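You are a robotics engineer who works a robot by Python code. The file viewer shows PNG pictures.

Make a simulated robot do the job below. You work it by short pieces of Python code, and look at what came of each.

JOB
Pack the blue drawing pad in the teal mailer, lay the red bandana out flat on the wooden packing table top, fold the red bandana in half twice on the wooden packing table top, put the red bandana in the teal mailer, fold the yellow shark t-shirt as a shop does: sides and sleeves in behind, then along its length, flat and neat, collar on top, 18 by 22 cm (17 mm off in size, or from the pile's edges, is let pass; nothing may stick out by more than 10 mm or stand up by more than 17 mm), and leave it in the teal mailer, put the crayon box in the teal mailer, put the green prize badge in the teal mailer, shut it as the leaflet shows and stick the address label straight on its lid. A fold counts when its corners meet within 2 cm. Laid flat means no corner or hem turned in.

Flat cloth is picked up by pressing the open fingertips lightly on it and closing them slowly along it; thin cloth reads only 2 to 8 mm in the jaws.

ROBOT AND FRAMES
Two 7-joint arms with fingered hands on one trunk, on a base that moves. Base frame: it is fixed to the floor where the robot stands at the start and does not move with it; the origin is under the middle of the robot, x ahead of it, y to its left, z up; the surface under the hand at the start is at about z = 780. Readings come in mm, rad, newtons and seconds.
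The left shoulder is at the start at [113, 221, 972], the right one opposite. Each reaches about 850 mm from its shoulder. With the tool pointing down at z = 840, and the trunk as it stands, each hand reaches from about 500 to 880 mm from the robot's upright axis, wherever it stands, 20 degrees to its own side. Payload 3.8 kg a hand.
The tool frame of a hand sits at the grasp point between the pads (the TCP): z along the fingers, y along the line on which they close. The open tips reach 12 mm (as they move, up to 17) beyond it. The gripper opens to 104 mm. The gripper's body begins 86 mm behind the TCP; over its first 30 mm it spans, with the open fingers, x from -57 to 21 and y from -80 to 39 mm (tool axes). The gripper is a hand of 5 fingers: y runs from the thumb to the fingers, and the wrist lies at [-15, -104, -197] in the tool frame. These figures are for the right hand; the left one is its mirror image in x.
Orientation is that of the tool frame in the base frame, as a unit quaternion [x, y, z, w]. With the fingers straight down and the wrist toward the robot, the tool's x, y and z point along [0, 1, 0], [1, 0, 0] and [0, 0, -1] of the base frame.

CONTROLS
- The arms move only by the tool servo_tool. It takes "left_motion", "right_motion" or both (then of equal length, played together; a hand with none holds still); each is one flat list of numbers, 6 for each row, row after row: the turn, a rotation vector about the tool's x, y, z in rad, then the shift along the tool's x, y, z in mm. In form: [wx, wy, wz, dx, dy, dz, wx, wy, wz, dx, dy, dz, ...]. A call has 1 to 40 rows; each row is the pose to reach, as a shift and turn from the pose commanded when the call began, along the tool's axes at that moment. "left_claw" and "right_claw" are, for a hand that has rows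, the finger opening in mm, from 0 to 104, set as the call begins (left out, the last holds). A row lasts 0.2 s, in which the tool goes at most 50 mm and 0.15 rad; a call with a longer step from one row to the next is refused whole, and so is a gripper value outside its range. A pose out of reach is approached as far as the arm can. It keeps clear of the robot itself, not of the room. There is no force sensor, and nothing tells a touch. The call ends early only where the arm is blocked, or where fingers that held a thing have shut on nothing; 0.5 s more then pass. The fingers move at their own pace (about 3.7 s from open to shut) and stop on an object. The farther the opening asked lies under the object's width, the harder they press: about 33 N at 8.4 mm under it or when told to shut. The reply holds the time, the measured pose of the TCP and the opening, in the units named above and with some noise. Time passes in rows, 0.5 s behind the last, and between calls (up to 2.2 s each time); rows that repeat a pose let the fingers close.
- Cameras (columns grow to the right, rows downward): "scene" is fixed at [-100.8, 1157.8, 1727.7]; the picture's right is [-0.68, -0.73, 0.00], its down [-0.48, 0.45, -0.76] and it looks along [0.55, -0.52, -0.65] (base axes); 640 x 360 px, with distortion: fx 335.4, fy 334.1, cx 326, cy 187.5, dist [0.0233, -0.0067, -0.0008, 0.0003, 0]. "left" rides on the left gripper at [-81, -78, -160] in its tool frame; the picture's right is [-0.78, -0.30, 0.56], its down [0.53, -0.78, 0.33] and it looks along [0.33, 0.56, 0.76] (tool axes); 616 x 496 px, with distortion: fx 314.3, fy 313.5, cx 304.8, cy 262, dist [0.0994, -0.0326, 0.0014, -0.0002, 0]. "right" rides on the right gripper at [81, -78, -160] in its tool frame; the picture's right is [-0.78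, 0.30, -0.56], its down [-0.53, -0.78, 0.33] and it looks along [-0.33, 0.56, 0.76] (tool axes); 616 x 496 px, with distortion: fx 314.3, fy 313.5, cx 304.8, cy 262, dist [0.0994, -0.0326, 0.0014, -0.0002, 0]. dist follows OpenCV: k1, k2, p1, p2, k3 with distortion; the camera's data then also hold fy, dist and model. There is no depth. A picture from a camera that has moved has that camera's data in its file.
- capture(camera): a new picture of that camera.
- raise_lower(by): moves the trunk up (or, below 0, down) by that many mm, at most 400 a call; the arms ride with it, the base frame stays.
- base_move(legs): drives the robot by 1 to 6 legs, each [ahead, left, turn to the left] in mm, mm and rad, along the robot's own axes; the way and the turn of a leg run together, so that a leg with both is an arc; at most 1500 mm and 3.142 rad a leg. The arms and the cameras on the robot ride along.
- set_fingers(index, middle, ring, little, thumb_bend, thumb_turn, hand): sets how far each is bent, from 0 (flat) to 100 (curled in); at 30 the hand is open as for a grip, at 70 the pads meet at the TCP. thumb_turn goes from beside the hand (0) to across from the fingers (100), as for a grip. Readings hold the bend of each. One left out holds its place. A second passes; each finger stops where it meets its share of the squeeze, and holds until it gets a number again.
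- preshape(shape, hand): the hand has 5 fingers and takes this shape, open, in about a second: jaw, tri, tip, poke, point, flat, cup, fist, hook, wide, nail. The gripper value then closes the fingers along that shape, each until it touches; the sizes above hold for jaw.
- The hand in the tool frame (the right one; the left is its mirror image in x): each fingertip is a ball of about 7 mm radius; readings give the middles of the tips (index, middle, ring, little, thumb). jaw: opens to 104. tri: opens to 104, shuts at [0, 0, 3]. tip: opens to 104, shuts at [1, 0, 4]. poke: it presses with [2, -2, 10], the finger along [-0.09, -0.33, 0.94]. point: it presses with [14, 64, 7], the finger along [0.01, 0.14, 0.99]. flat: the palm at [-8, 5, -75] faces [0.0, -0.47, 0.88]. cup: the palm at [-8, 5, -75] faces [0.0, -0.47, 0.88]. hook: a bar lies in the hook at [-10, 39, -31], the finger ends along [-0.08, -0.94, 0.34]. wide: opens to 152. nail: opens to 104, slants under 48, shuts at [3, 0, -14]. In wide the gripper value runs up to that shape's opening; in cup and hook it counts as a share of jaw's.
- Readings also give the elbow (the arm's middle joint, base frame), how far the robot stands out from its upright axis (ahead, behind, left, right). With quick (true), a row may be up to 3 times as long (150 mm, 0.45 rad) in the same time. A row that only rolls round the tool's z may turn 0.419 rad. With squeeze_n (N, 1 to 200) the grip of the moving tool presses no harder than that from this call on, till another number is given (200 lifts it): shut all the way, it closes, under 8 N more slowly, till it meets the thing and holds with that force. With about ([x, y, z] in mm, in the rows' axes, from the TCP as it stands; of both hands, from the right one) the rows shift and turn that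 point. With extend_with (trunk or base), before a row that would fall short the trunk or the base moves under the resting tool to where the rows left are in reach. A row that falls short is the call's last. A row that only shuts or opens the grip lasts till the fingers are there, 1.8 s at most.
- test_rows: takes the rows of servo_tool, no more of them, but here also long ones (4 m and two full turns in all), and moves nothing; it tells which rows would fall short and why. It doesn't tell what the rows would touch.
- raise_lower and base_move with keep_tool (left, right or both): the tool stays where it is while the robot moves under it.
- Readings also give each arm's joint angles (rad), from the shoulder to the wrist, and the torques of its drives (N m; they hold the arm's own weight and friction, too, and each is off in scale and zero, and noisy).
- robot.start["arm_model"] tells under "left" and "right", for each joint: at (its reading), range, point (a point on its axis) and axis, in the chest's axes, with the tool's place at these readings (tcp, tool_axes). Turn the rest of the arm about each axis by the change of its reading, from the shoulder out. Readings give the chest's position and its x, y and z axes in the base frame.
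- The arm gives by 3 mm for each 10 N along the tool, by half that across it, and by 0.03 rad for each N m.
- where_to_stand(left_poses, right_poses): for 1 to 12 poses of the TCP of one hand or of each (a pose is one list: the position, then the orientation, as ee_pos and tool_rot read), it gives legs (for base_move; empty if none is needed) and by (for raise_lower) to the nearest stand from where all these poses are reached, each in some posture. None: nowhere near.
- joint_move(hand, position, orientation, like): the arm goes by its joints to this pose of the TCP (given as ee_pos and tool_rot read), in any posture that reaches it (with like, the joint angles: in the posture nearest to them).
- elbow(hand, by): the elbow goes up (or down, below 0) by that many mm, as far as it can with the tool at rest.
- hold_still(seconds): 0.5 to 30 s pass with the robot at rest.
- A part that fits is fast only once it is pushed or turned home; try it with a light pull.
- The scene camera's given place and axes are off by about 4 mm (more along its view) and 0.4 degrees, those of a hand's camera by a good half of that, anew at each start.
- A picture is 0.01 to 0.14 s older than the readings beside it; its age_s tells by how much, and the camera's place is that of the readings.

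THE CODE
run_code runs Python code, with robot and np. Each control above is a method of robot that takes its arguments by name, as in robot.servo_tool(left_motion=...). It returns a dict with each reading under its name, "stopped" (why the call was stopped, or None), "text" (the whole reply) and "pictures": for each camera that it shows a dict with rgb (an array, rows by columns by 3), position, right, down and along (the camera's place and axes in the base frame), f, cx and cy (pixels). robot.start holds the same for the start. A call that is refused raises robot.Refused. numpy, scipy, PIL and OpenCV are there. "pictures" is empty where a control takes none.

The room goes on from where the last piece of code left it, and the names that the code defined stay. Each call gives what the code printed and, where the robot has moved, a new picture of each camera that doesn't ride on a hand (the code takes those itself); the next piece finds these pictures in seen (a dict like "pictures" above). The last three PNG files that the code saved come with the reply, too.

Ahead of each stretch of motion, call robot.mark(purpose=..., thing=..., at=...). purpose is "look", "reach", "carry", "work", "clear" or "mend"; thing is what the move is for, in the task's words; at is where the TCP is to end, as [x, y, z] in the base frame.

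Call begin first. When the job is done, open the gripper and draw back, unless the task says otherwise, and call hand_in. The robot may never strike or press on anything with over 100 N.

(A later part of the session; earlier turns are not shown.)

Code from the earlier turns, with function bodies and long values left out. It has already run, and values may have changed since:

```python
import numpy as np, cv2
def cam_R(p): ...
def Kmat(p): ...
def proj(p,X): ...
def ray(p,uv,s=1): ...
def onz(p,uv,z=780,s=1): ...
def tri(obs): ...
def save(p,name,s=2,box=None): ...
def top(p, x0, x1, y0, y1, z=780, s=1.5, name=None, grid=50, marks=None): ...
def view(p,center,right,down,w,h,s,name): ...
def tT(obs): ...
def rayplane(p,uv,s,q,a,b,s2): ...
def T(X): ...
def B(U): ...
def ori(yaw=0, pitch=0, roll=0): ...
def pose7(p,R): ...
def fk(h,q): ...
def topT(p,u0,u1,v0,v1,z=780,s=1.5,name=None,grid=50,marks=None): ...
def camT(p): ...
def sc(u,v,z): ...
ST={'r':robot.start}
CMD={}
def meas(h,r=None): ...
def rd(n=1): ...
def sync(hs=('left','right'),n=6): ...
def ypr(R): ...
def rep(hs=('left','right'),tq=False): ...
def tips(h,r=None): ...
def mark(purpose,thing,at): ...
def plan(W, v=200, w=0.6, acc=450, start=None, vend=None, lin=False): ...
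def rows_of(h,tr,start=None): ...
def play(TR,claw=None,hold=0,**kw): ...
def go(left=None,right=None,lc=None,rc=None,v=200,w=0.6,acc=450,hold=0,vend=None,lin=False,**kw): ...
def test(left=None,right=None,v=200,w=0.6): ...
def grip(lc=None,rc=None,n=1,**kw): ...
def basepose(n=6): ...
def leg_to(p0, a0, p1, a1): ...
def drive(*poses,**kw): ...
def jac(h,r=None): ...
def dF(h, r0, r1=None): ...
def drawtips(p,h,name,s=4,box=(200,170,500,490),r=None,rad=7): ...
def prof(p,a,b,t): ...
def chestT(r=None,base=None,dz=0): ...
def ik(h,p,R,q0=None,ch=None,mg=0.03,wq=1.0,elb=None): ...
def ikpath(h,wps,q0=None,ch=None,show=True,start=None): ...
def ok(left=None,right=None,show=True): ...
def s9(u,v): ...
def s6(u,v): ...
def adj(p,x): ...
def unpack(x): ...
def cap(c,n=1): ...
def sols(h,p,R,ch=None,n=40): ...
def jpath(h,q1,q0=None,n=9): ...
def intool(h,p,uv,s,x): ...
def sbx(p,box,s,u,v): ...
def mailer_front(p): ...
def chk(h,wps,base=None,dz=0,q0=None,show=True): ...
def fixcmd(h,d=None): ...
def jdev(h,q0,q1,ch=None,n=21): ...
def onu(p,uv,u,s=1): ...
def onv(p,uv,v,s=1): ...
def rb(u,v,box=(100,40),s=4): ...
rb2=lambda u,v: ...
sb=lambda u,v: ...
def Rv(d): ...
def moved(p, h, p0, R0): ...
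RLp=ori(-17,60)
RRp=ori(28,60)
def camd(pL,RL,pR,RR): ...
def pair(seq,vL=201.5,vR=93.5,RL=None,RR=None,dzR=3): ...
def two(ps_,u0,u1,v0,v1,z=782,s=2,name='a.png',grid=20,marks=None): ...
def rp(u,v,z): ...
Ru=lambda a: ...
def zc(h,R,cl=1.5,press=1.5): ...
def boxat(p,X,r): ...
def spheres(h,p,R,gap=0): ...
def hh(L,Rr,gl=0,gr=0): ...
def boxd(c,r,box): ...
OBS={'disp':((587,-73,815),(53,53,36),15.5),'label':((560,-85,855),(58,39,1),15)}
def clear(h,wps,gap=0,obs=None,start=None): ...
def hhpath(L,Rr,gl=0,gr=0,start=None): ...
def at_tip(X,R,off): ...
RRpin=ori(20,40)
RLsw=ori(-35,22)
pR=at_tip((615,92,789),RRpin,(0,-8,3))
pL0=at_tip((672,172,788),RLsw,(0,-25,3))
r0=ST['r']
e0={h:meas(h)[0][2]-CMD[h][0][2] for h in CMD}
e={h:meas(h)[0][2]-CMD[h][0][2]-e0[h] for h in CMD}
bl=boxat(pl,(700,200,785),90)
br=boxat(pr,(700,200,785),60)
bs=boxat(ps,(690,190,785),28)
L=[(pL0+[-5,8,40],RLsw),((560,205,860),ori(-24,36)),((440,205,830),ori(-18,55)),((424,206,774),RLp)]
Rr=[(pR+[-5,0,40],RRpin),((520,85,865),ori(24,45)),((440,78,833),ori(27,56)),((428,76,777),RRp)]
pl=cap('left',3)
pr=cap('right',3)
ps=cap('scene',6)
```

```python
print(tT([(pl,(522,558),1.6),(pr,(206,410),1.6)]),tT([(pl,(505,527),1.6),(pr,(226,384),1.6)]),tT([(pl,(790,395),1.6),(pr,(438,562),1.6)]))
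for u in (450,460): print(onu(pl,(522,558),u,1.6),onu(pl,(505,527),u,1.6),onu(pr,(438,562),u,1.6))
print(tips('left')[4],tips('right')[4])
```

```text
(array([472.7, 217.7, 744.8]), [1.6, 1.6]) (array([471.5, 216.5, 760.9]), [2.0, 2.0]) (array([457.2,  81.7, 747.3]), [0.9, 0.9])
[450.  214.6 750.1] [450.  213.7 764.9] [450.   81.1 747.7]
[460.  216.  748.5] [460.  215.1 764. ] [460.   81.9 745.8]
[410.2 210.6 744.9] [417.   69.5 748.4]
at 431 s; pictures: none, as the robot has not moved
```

```python
mark('mend','red bandana',(458,203,787))
L=[((445,205,769),RLp),((488,202,769),RLp),((477,201,779),RLp)];Rr=[((448,84,771),RRp),((488,100,771),RRp),((477,99,781),RRp)]
assert ok(L,Rr)
go(L,Rr,lc=60,rc=60,v=80)
go([((458,203,787),RLp)],[((458,95,790),RRp)],lc=0,rc=0,v=14,squeeze_n=15,hold=4);rep()
pl=cap('left',3);pr=cap('right',3)
save(pl,'l.png',3,(230,130,560,450));save(pr,'r.png',3,(60,130,390,450))
```

```text
t=435.3 stop=None base [-88.  151.2] 0.1 chest z 985.6
  left [458.1 203.4 788.2] err [0.1 0.4 1.2] ypr [-17.1  60.1   0. ] dR 0.2 gap 0.0 elbow [144.9 595.1 821.1]
  right [457.5  94.4 790.7] err [-0.5 -0.6  0.7] ypr [28.1 60.1  0.1] dR 0.1 gap 0.0 elbow [ 162.6 -319.4  896.1]
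at 436 s; pictures: scene, l.png, r.png
```

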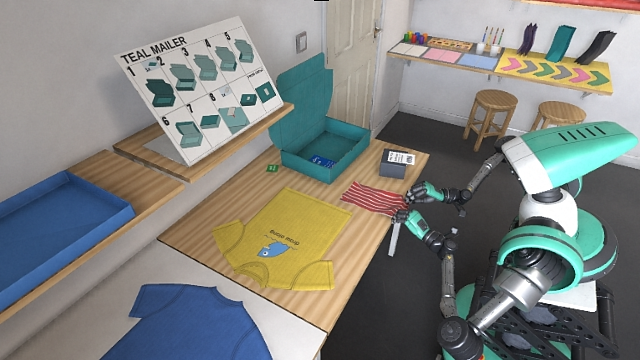

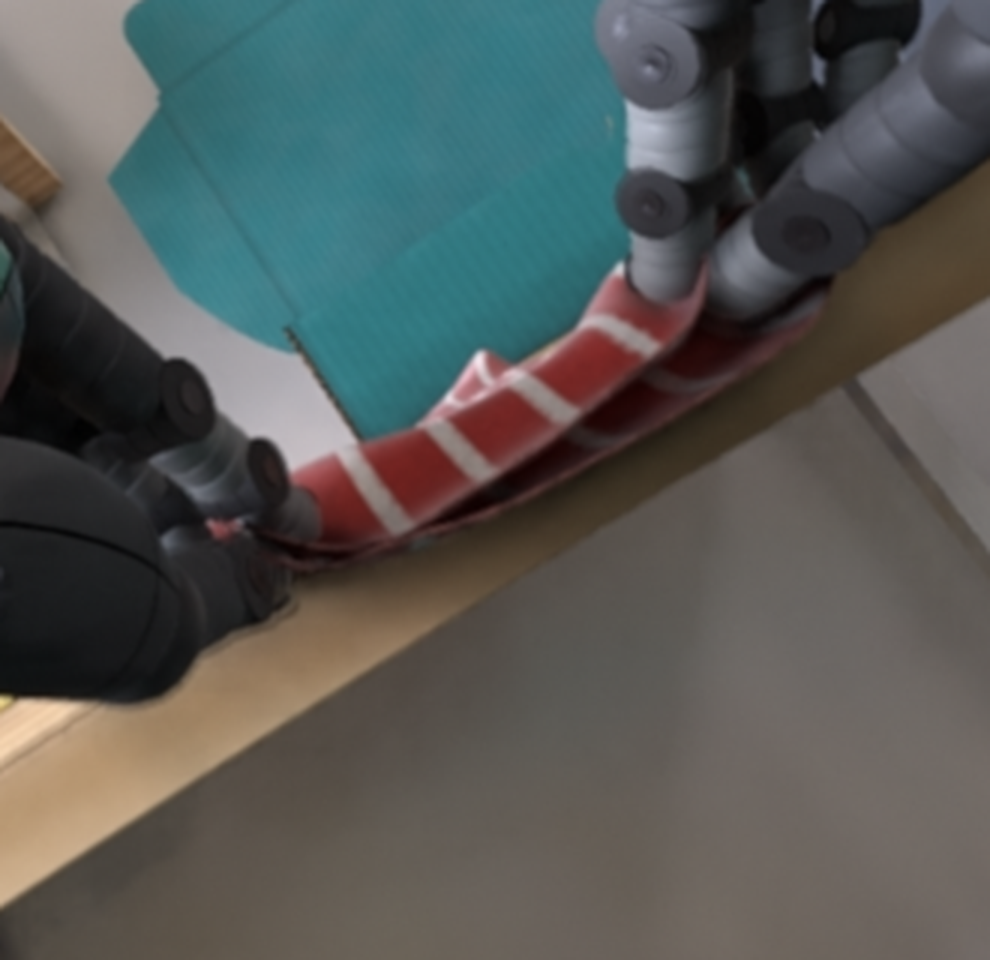

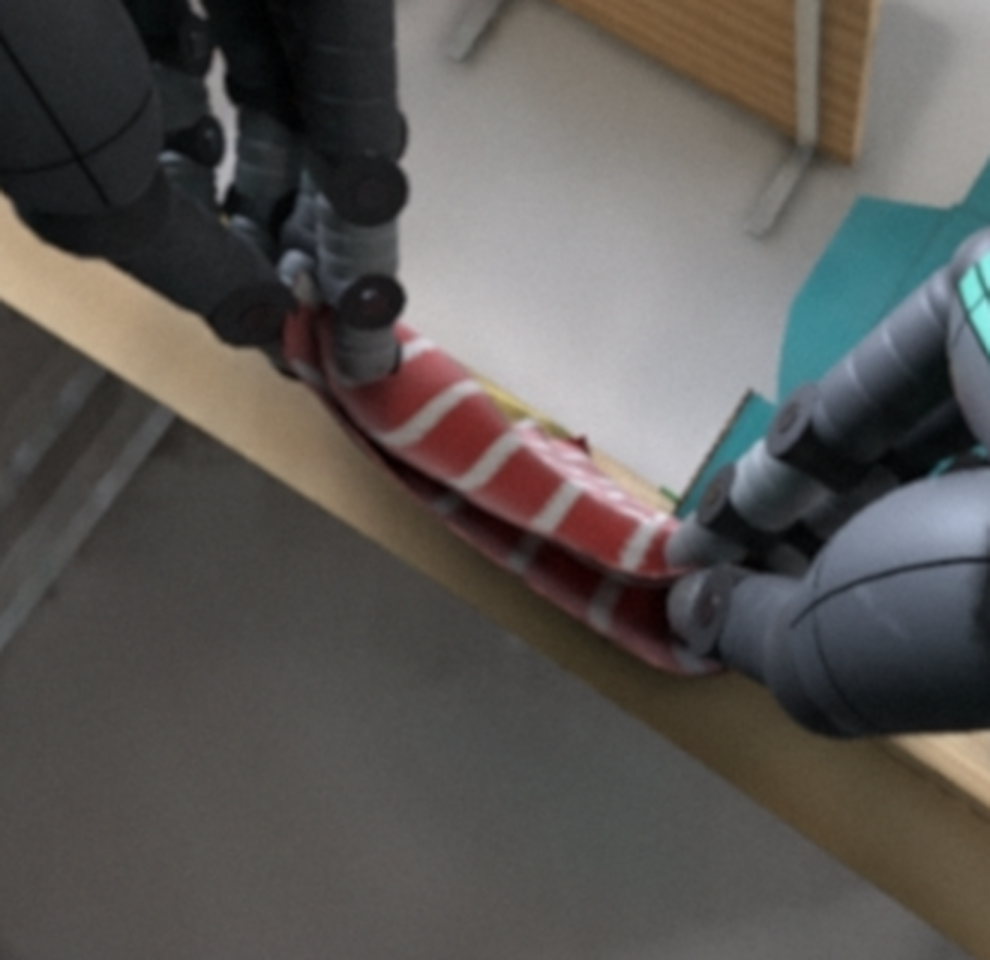

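```python
pl=cap('left',4);pr=cap('right',4);ps=cap('scene',6)
save(pl,'l.png',6,(270,190,520,350));save(pr,'r.png',6,(120,190,330,370));topT(ps,400,780,40,280,782,2.2,'a.png',20)
```

```text
at 436 s; pictures: l.png, r.png, a.png
```

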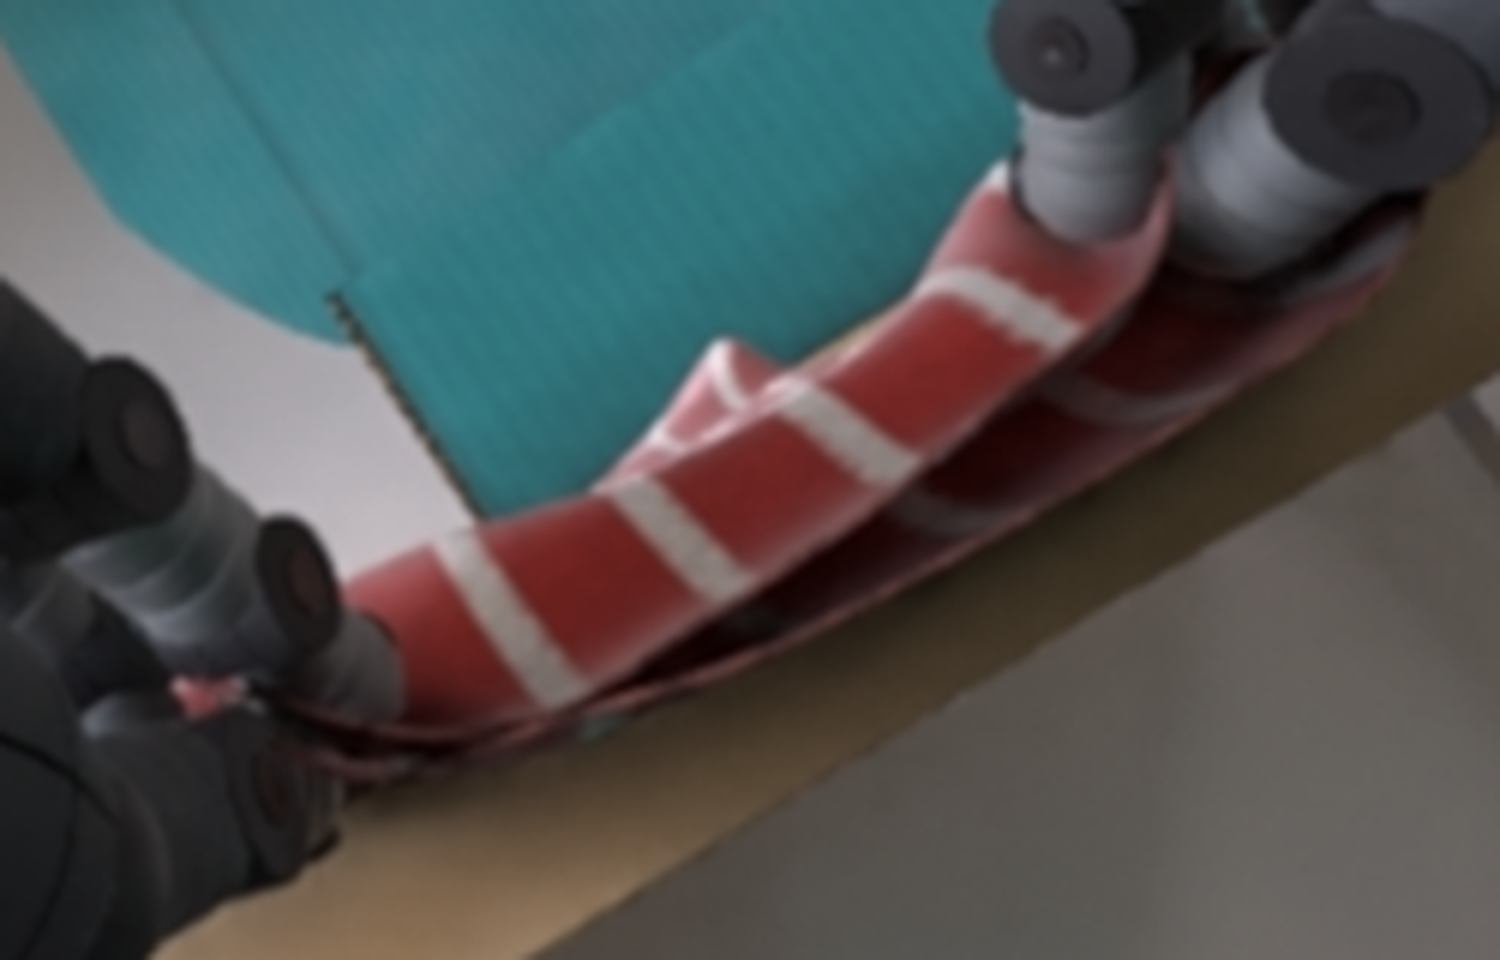

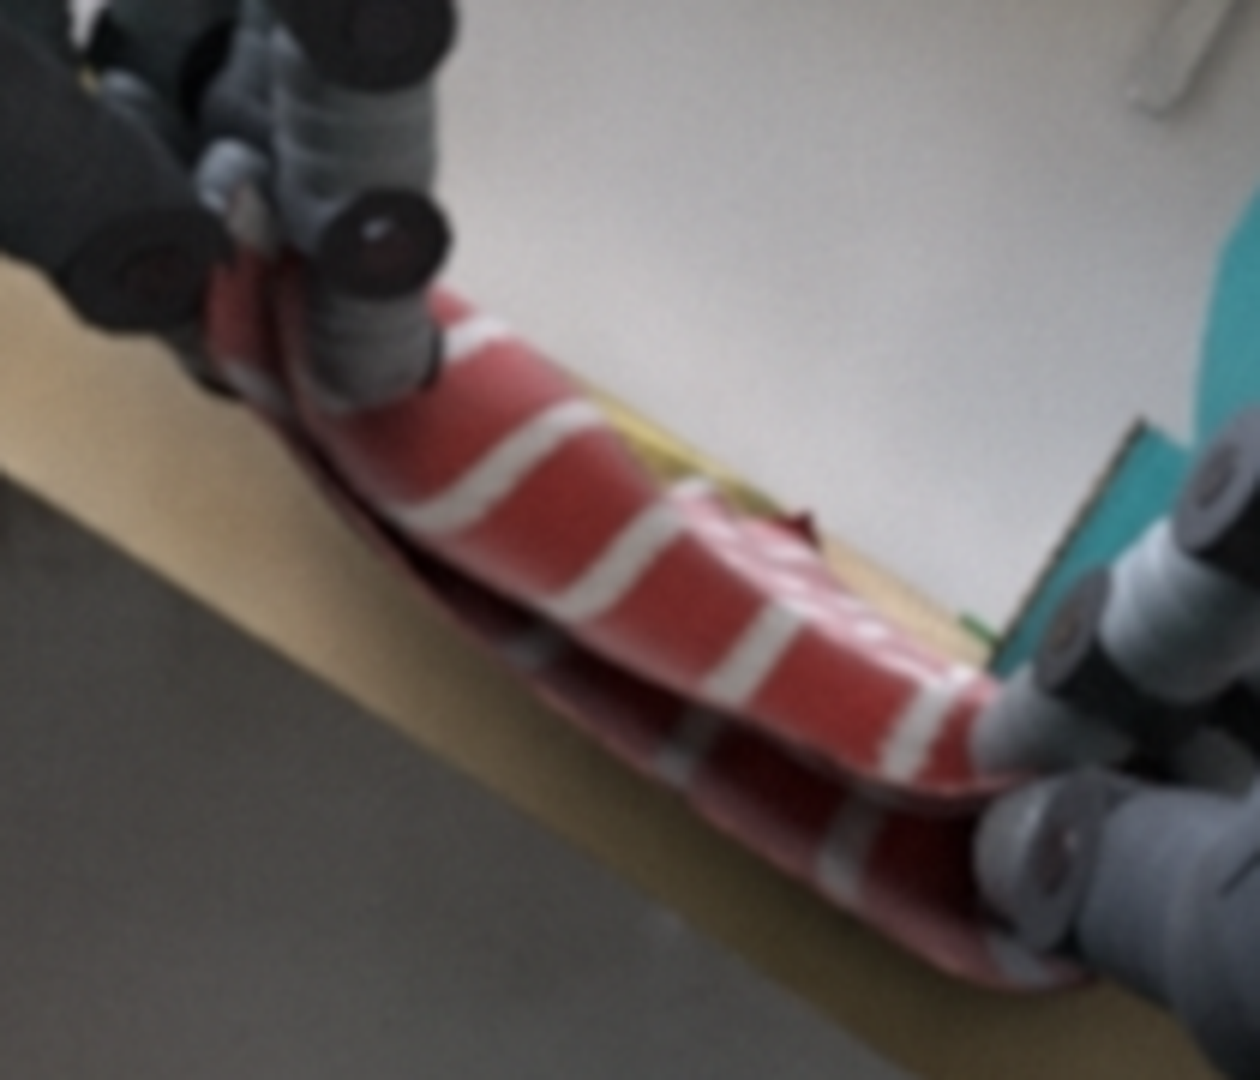

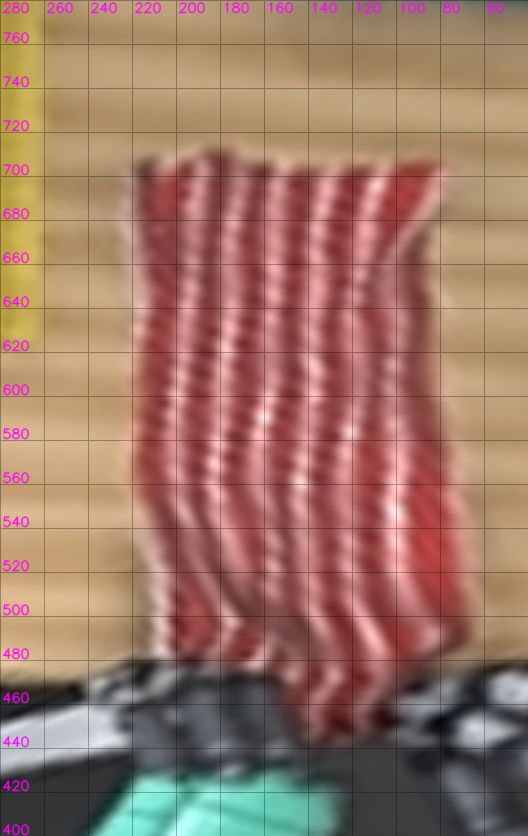

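```python
mark('mend','red bandana',(463,97,778))
go([((445,203,787),RLp)],[((445,95,790),RRp)],v=40)
go(None,[((444,95,800),RRp)],rc=30,v=10)
go(None,[((418,85,798),RRp),((420,86,775),RRp)],rc=46,v=60)
pl=cap('left',3);pr=cap('right',3);rep()
save(pl,'l.png',3,(230,130,560,450));save(pr,'r.png',3,(60,130,390,450))
```

```text
t=439.7 stop=None base [-88.  151.2] 0.1 chest z 985.5
  left [445.3 203.3 787.3] err [0.3 0.3 0.3] ypr [-17.1  60.    0.1] dR 0.2 gap 0.0 elbow [139.2 596.9 819.9]
  right [420.4  85.8 775.4] err [ 0.4 -0.2  0.4] ypr [28.  60.1 -0. ] dR 0.1 gap 45.4 elbow [ 139.3 -329.9  892. ]
at 440 s; pictures: scene, l.png, r.png
```

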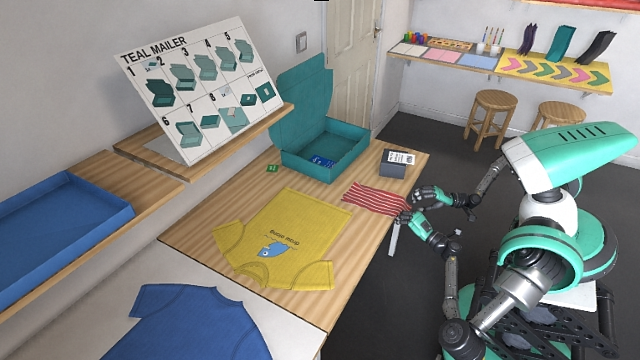

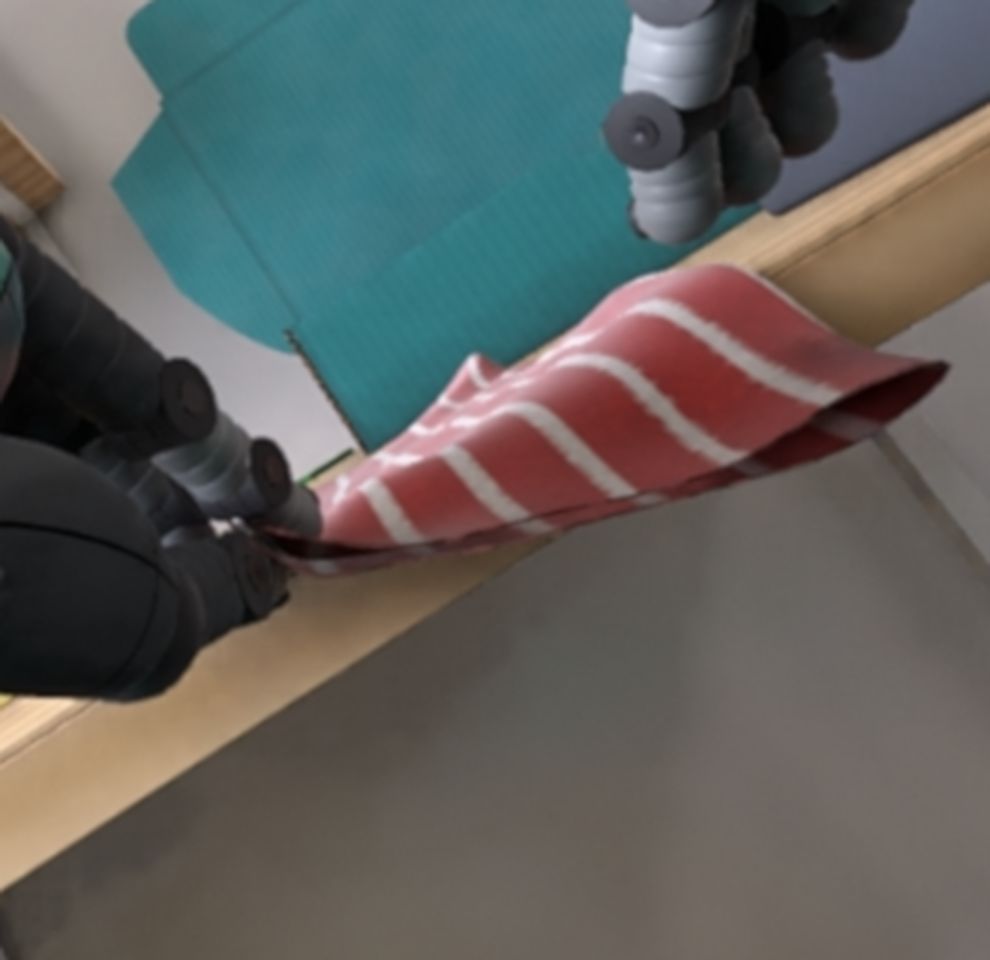

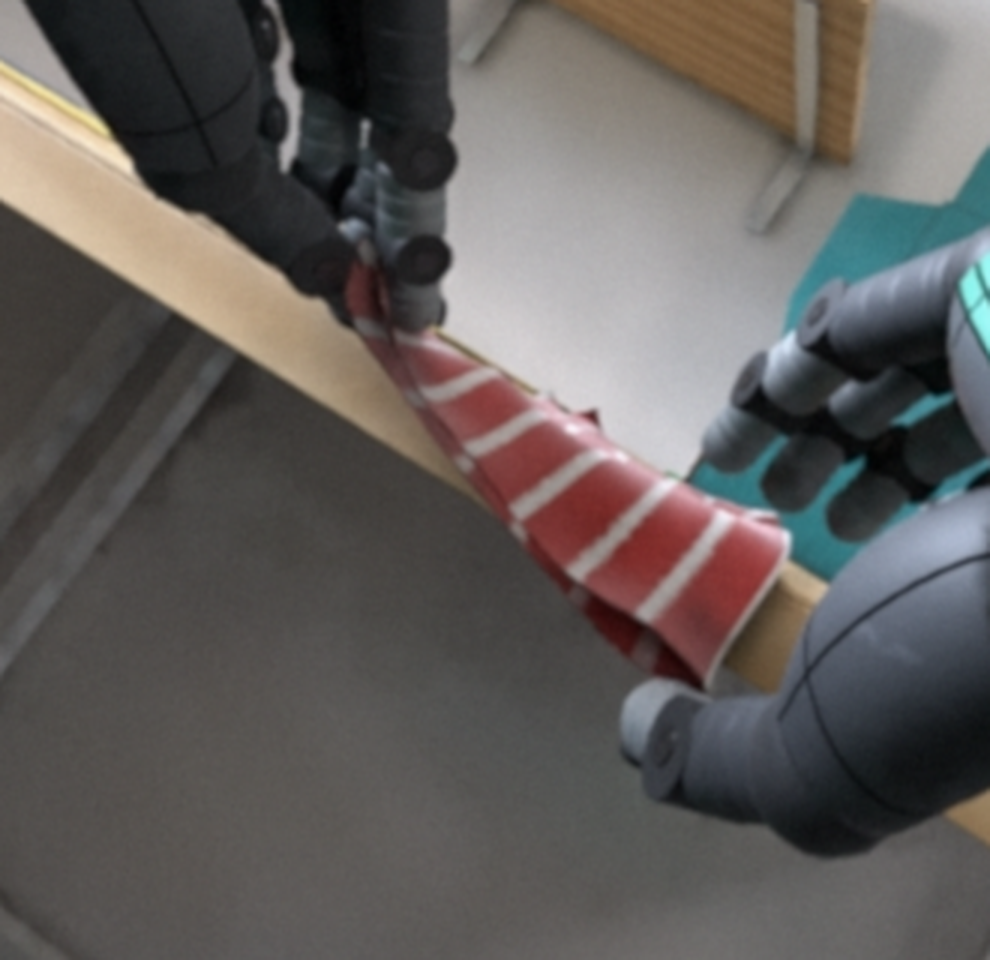

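```python
X,e=tT([(pl,rb(948,366,(230,130),3),1),(pr,rb(706,690,(60,130),3),1)]);print(X,e)
X2,e=tT([(pl,rb(850,432,(230,130),3),1),(pr,rb(645,668,(60,130),3),1)]);print(X2,e)
zt=min(X[2],X2[2])-14;print(zt)
vt=X[1]+14
Rr=[(at_tip((425,vt-12,zt),RRp,(0,-33,3)),RRp),(at_tip((460,vt-1,zt),RRp,(0,-33,3)),RRp),(at_tip((459,vt,752),RRp,(0,-33,3)),RRp)]
print([p for p,R in Rr]);assert ok(None,Rr)
go(None,Rr,rc=52,v=70)
go(None,[((453,vt+1,789),RRp)],rc=0,v=13,squeeze_n=15,hold=3);rep()
pl=cap('left',3);pr=cap('right',3)
save(pl,'l.png',3,(230,130,560,450));save(pr,'r.png',3,(60,130,390,450))
```

```text
[440.1  75.9 750.2] [0.9, 0.9]
[453.4  90.4 744.9] [1.5, 1.5]
730.9187193171001
[array([437.3,  84.4, 761. ]), array([472.3,  95.4, 761. ]), array([471.3,  96.4, 782.1])]
t=444.1 stop=None base [-88.  151.2] 0.1 chest z 985.5
  left [445.3 203.3 787.2] err [0.3 0.3 0.2] ypr [-17.1  60.    0.1] dR 0.2 gap 0.0 elbow [139.2 596.9 819.9]
  right [453.1  90.2 789.5] err [ 0.1 -0.7  0.5] ypr [28.1 60.1  0.1] dR 0.1 gap 0.0 elbow [ 157.3 -323.2  898. ]
at 444 s; pictures: scene, l.png, r.png
```

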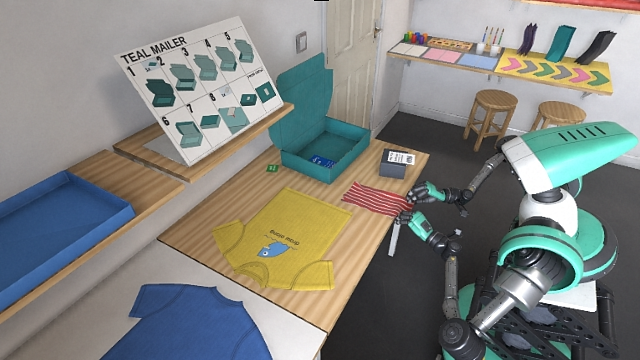

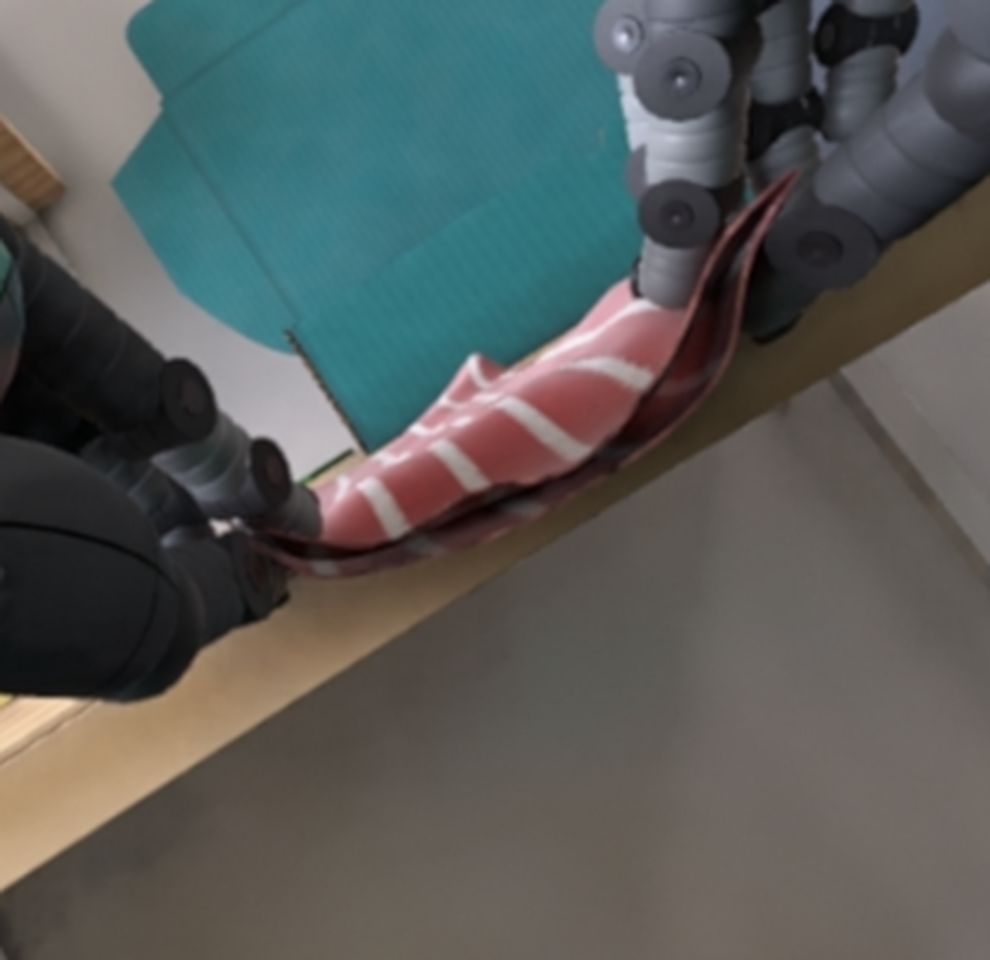

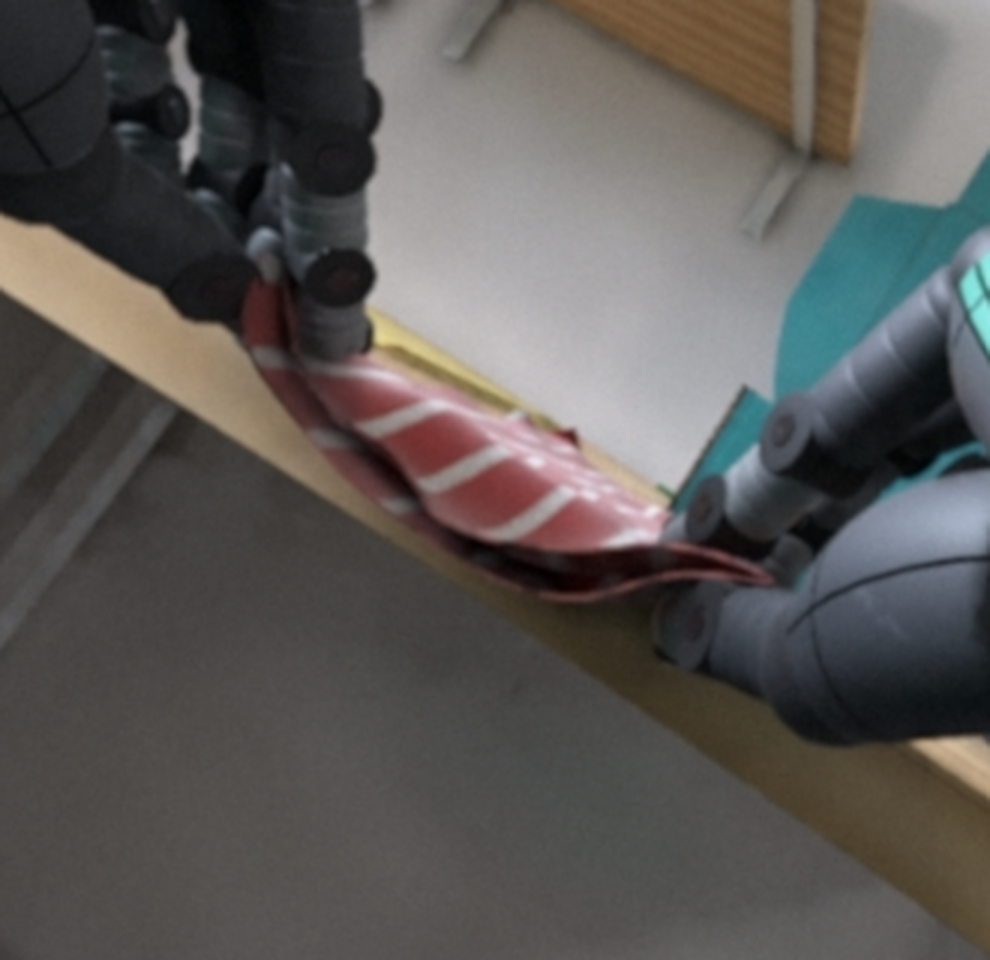

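```python
def pair2(seq,vL=203,vR=91,d=9,dzR=2):
    # the left pinch is d mm nearer the held end than the right one
    L=[];Rr=[]
    for u,z,a,c in seq:
        t=np.array([np.cos(np.radians(c)),0,np.sin(np.radians(c))])
        L.append((np.array([u,vL,z])+t*d/2,Rv(a)@RLp));Rr.append((np.array([u,vR,z+dzR])-t*d/2,Rv(a)@RRp))
    return L,Rr
seqA=[(455,835,4,150),(462,950,18,110),(452,1055,28,90),(450,1000,30,90)]
seqB=[(540,950,42,70),(640,870,58,60),(712,818,72,50)]
L,Rr=pair2(seqA+seqB);print(ok(L,Rr));a=chk('left',L);b=chk('right',Rr)
OBS['mailer']=((910,-36,824),(131,188,44),-3.3)
print(clear('right',Rr,26),clear('left',L,26))
```

```text
19 rows: left hand would fall short: row 3, 4, 5, 6, 7, 8, 9, 19 (row 3: joint 4 at its end (1 is at the shoulder); short by 5.0 mm and 0.017 rad; the last pose is in reach with the trunk moved by -50.0 mm; with extend_with the robot looks for a place from which the rows are in reach)
right hand would fall short: row 19 (row 19: the arm is stretched; short by 7.0 mm and 0.017 rad; the last pose is in reach with the trunk moved by -50.0 mm; with extend_with the robot looks for a place from which the rows are in reach)
left 
False
left None [2.6, 2.1, 0.0, 0.0, 0.0, 0.0, 13.3] [1.95, -0.07, -0.82, 0.19, 1.04, -1.2, 0.16] [317.  330.8 994.2]
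right None [0.0, 0.0, 0.0, 0.0, 0.0, 0.0, 8.0] [1.96, 0.03, -1.3, 0.19, 1.75, -1.14, 0.03] [320.2 -50.2 983.9]
{'disp': (65, 8), 'label': (84, 8), 'mailer': (4, 26)} {'disp': (198, 12), 'label': (223, 12), 'mailer': (43, 14)}
at 444 s; pictures: scene
```

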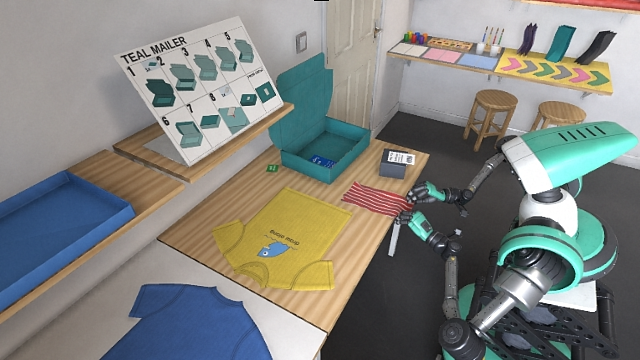

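```python
seqA=[(470,835,12,150),(474,950,36,110),(456,1055,48,90),(454,1002,48,90)]
seqB=[(540,950,52,70),(635,870,60,60),(700,820,68,50)]
L,Rr=pair2(seqA+seqB);g=ok(L,Rr);print(g)
if g:
    mark('mend','red bandana',(454,203,1002))
    L,Rr=pair2(seqA);go(L,Rr,v=170,w=0.6);rep()
    pl=cap('left',1);ps=cap('scene',3);save(pl,'l.png',1.6);save(ps,'s.png',5,(340,110,470,240))
```

```text
True
t=447.2 stop=None base [-88.  151.2] 0.1 chest z 985.0
  left [ 453.8  203.4 1006.2] err [-0.2  0.4 -0.3] ypr [-11.7  13.4 -12.7] dR 0.2 gap 0.0 elbow [268.5 538.8 966. ]
  right [453.9  90.6 999.5] err [-0.1 -0.4 -0. ] ypr [19.6 15.5 20.5] dR 0.1 gap 0.0 elbow [ 186.  -305.  1047.9]
at 448 s; pictures: scene, l.png, s.png
```

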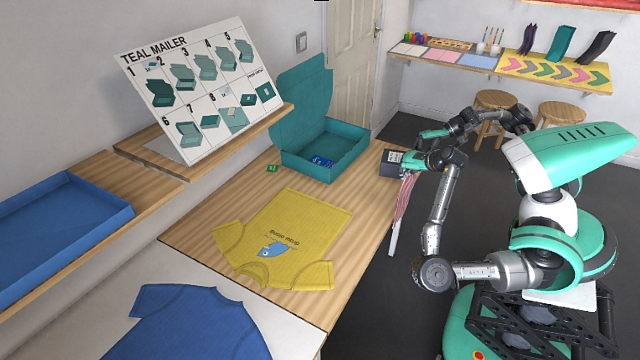

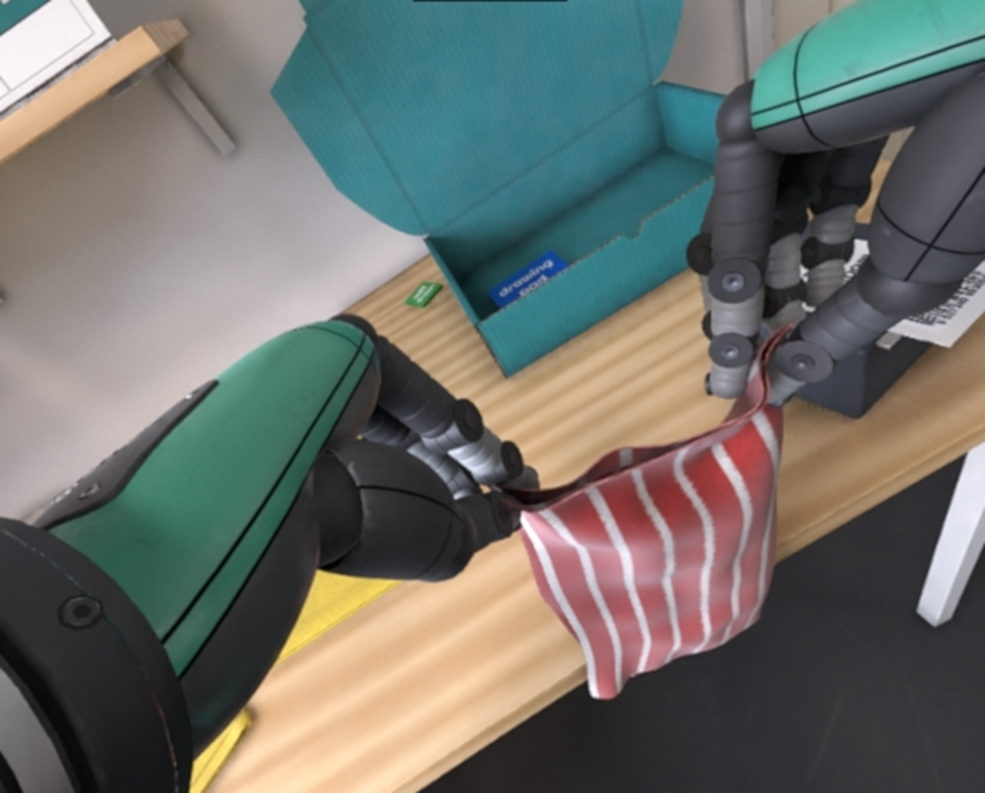

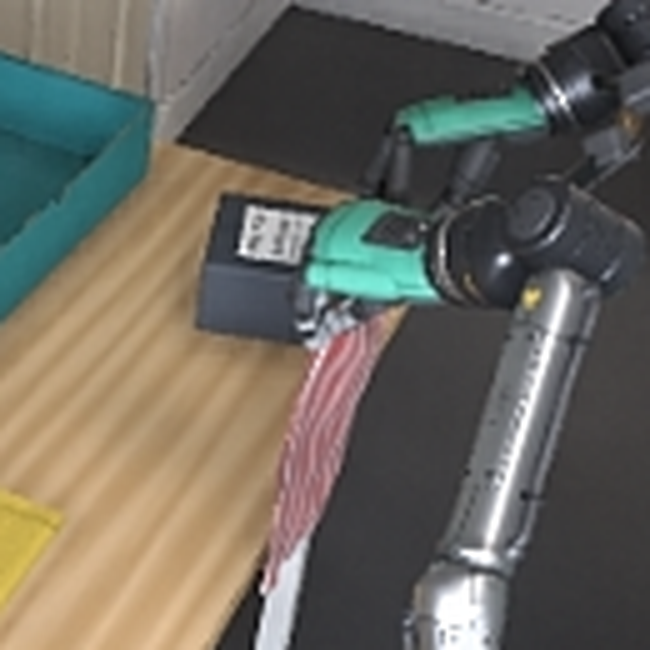

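```python
mark('mend','red bandana',(700,203,820))
L,Rr=pair2(seqB);assert ok(L,Rr)
go(L,Rr,v=130,w=0.5);rep()
pl=cap('left',3);pr=cap('right',3);ps=cap('scene',6)
save(pl,'l.png',1.6);save(pr,'r.png',1.6);topT(ps,400,780,40,280,782,2.2,'a.png',20)
```

```text
t=450.8 stop=None base [-88.  151.2] 0.1 chest z 984.0
  left [702.8 203.3 823.7] err [-0.1  0.3  0.3] ypr [ -6.5  -7.3 -15.8] dR 0.2 gap 0.0 elbow [320.9 374.  964.1]
  right [697.3  91.5 819. ] err [0.2 0.5 0.4] ypr [11.3 -5.3 25.9] dR 0.2 gap 0.0 elbow [ 318.1 -118.3  976. ]
at 451 s; pictures: scene, l.png, r.png, a.png
```

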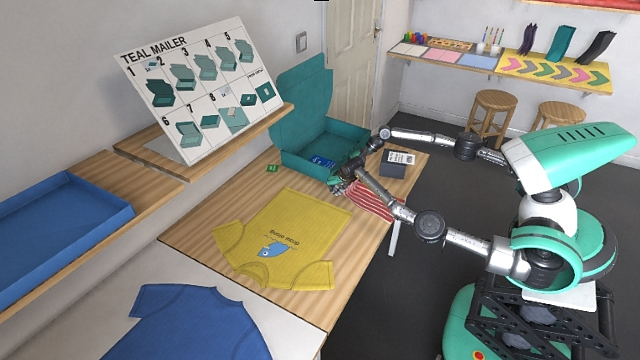

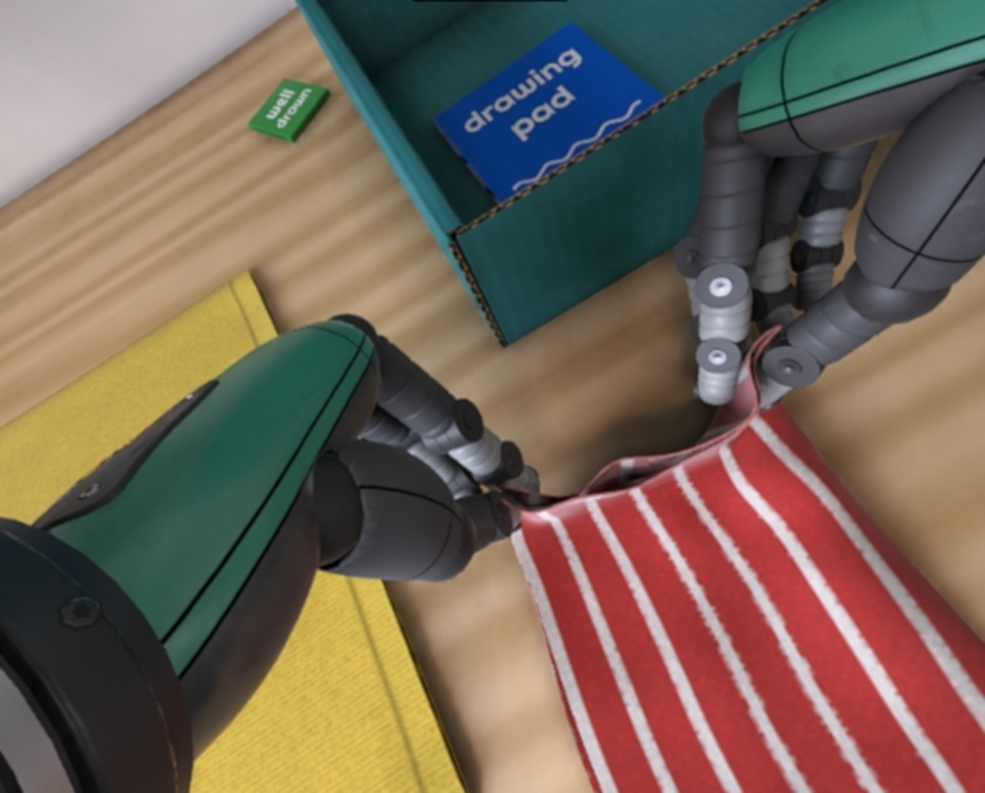

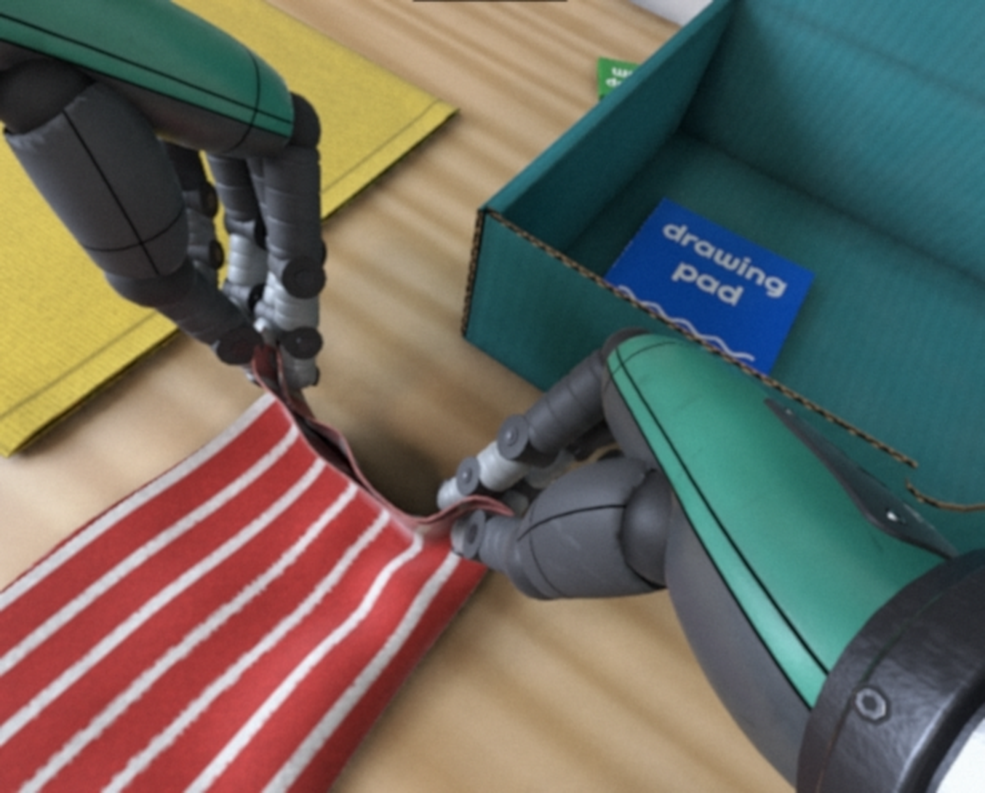

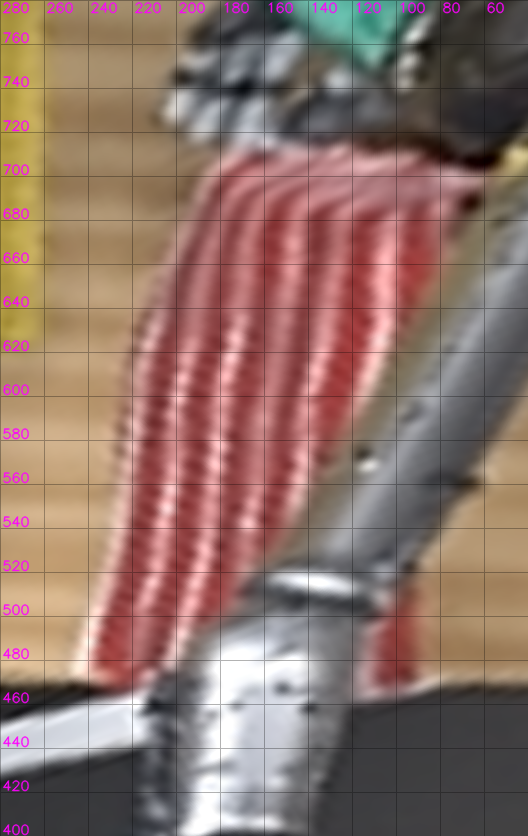

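```python
L,Rr=pair2([(705,809,70,40)]);assert ok(L,Rr)
go(L,Rr,v=50)
mark('clear','red bandana',(520,220,900))
grip(lc=28,rc=28,n=1)
L=[((708,205,850),Rv(62)@RLp),((640,215,895),ori(-16,10)),((500,235,890),ori(-20,26))];Rr=[((703,89,852),Rv(62)@RRp),((640,85,898),ori(18,10)),((500,85,893),ori(22,26))]
print(clear('right',Rr,28));assert ok(L,Rr)
go(L,Rr,v=170,w=0.6);rep()
pl=cap('left',4);pr=cap('right',4);ps=cap('scene',6)
save(pl,'l.png',1.6);two([pl,pr],440,760,50,280,782,2.6,'a.png',20,None)
```

```text
{'disp': (64, 8), 'label': (86, 7), 'mailer': (12, 26)}
t=456.5 stop=None base [-88.  151.2] 0.1 chest z 986.5
  left [499.4 235.6 890. ] err [-0.6  0.6 -0. ] ypr [-20.   25.9   0.3] dR 0.3 gap 26.7 elbow [211.2 579.4 877.1]
  right [499.4  85.4 893.7] err [-0.6  0.4  0.7] ypr [22.  26.2 -0.2] dR 0.3 gap 30.7 elbow [ 206.2 -298.  1022. ]
at 456 s; pictures: scene, l.png, t_.png, a.png
```

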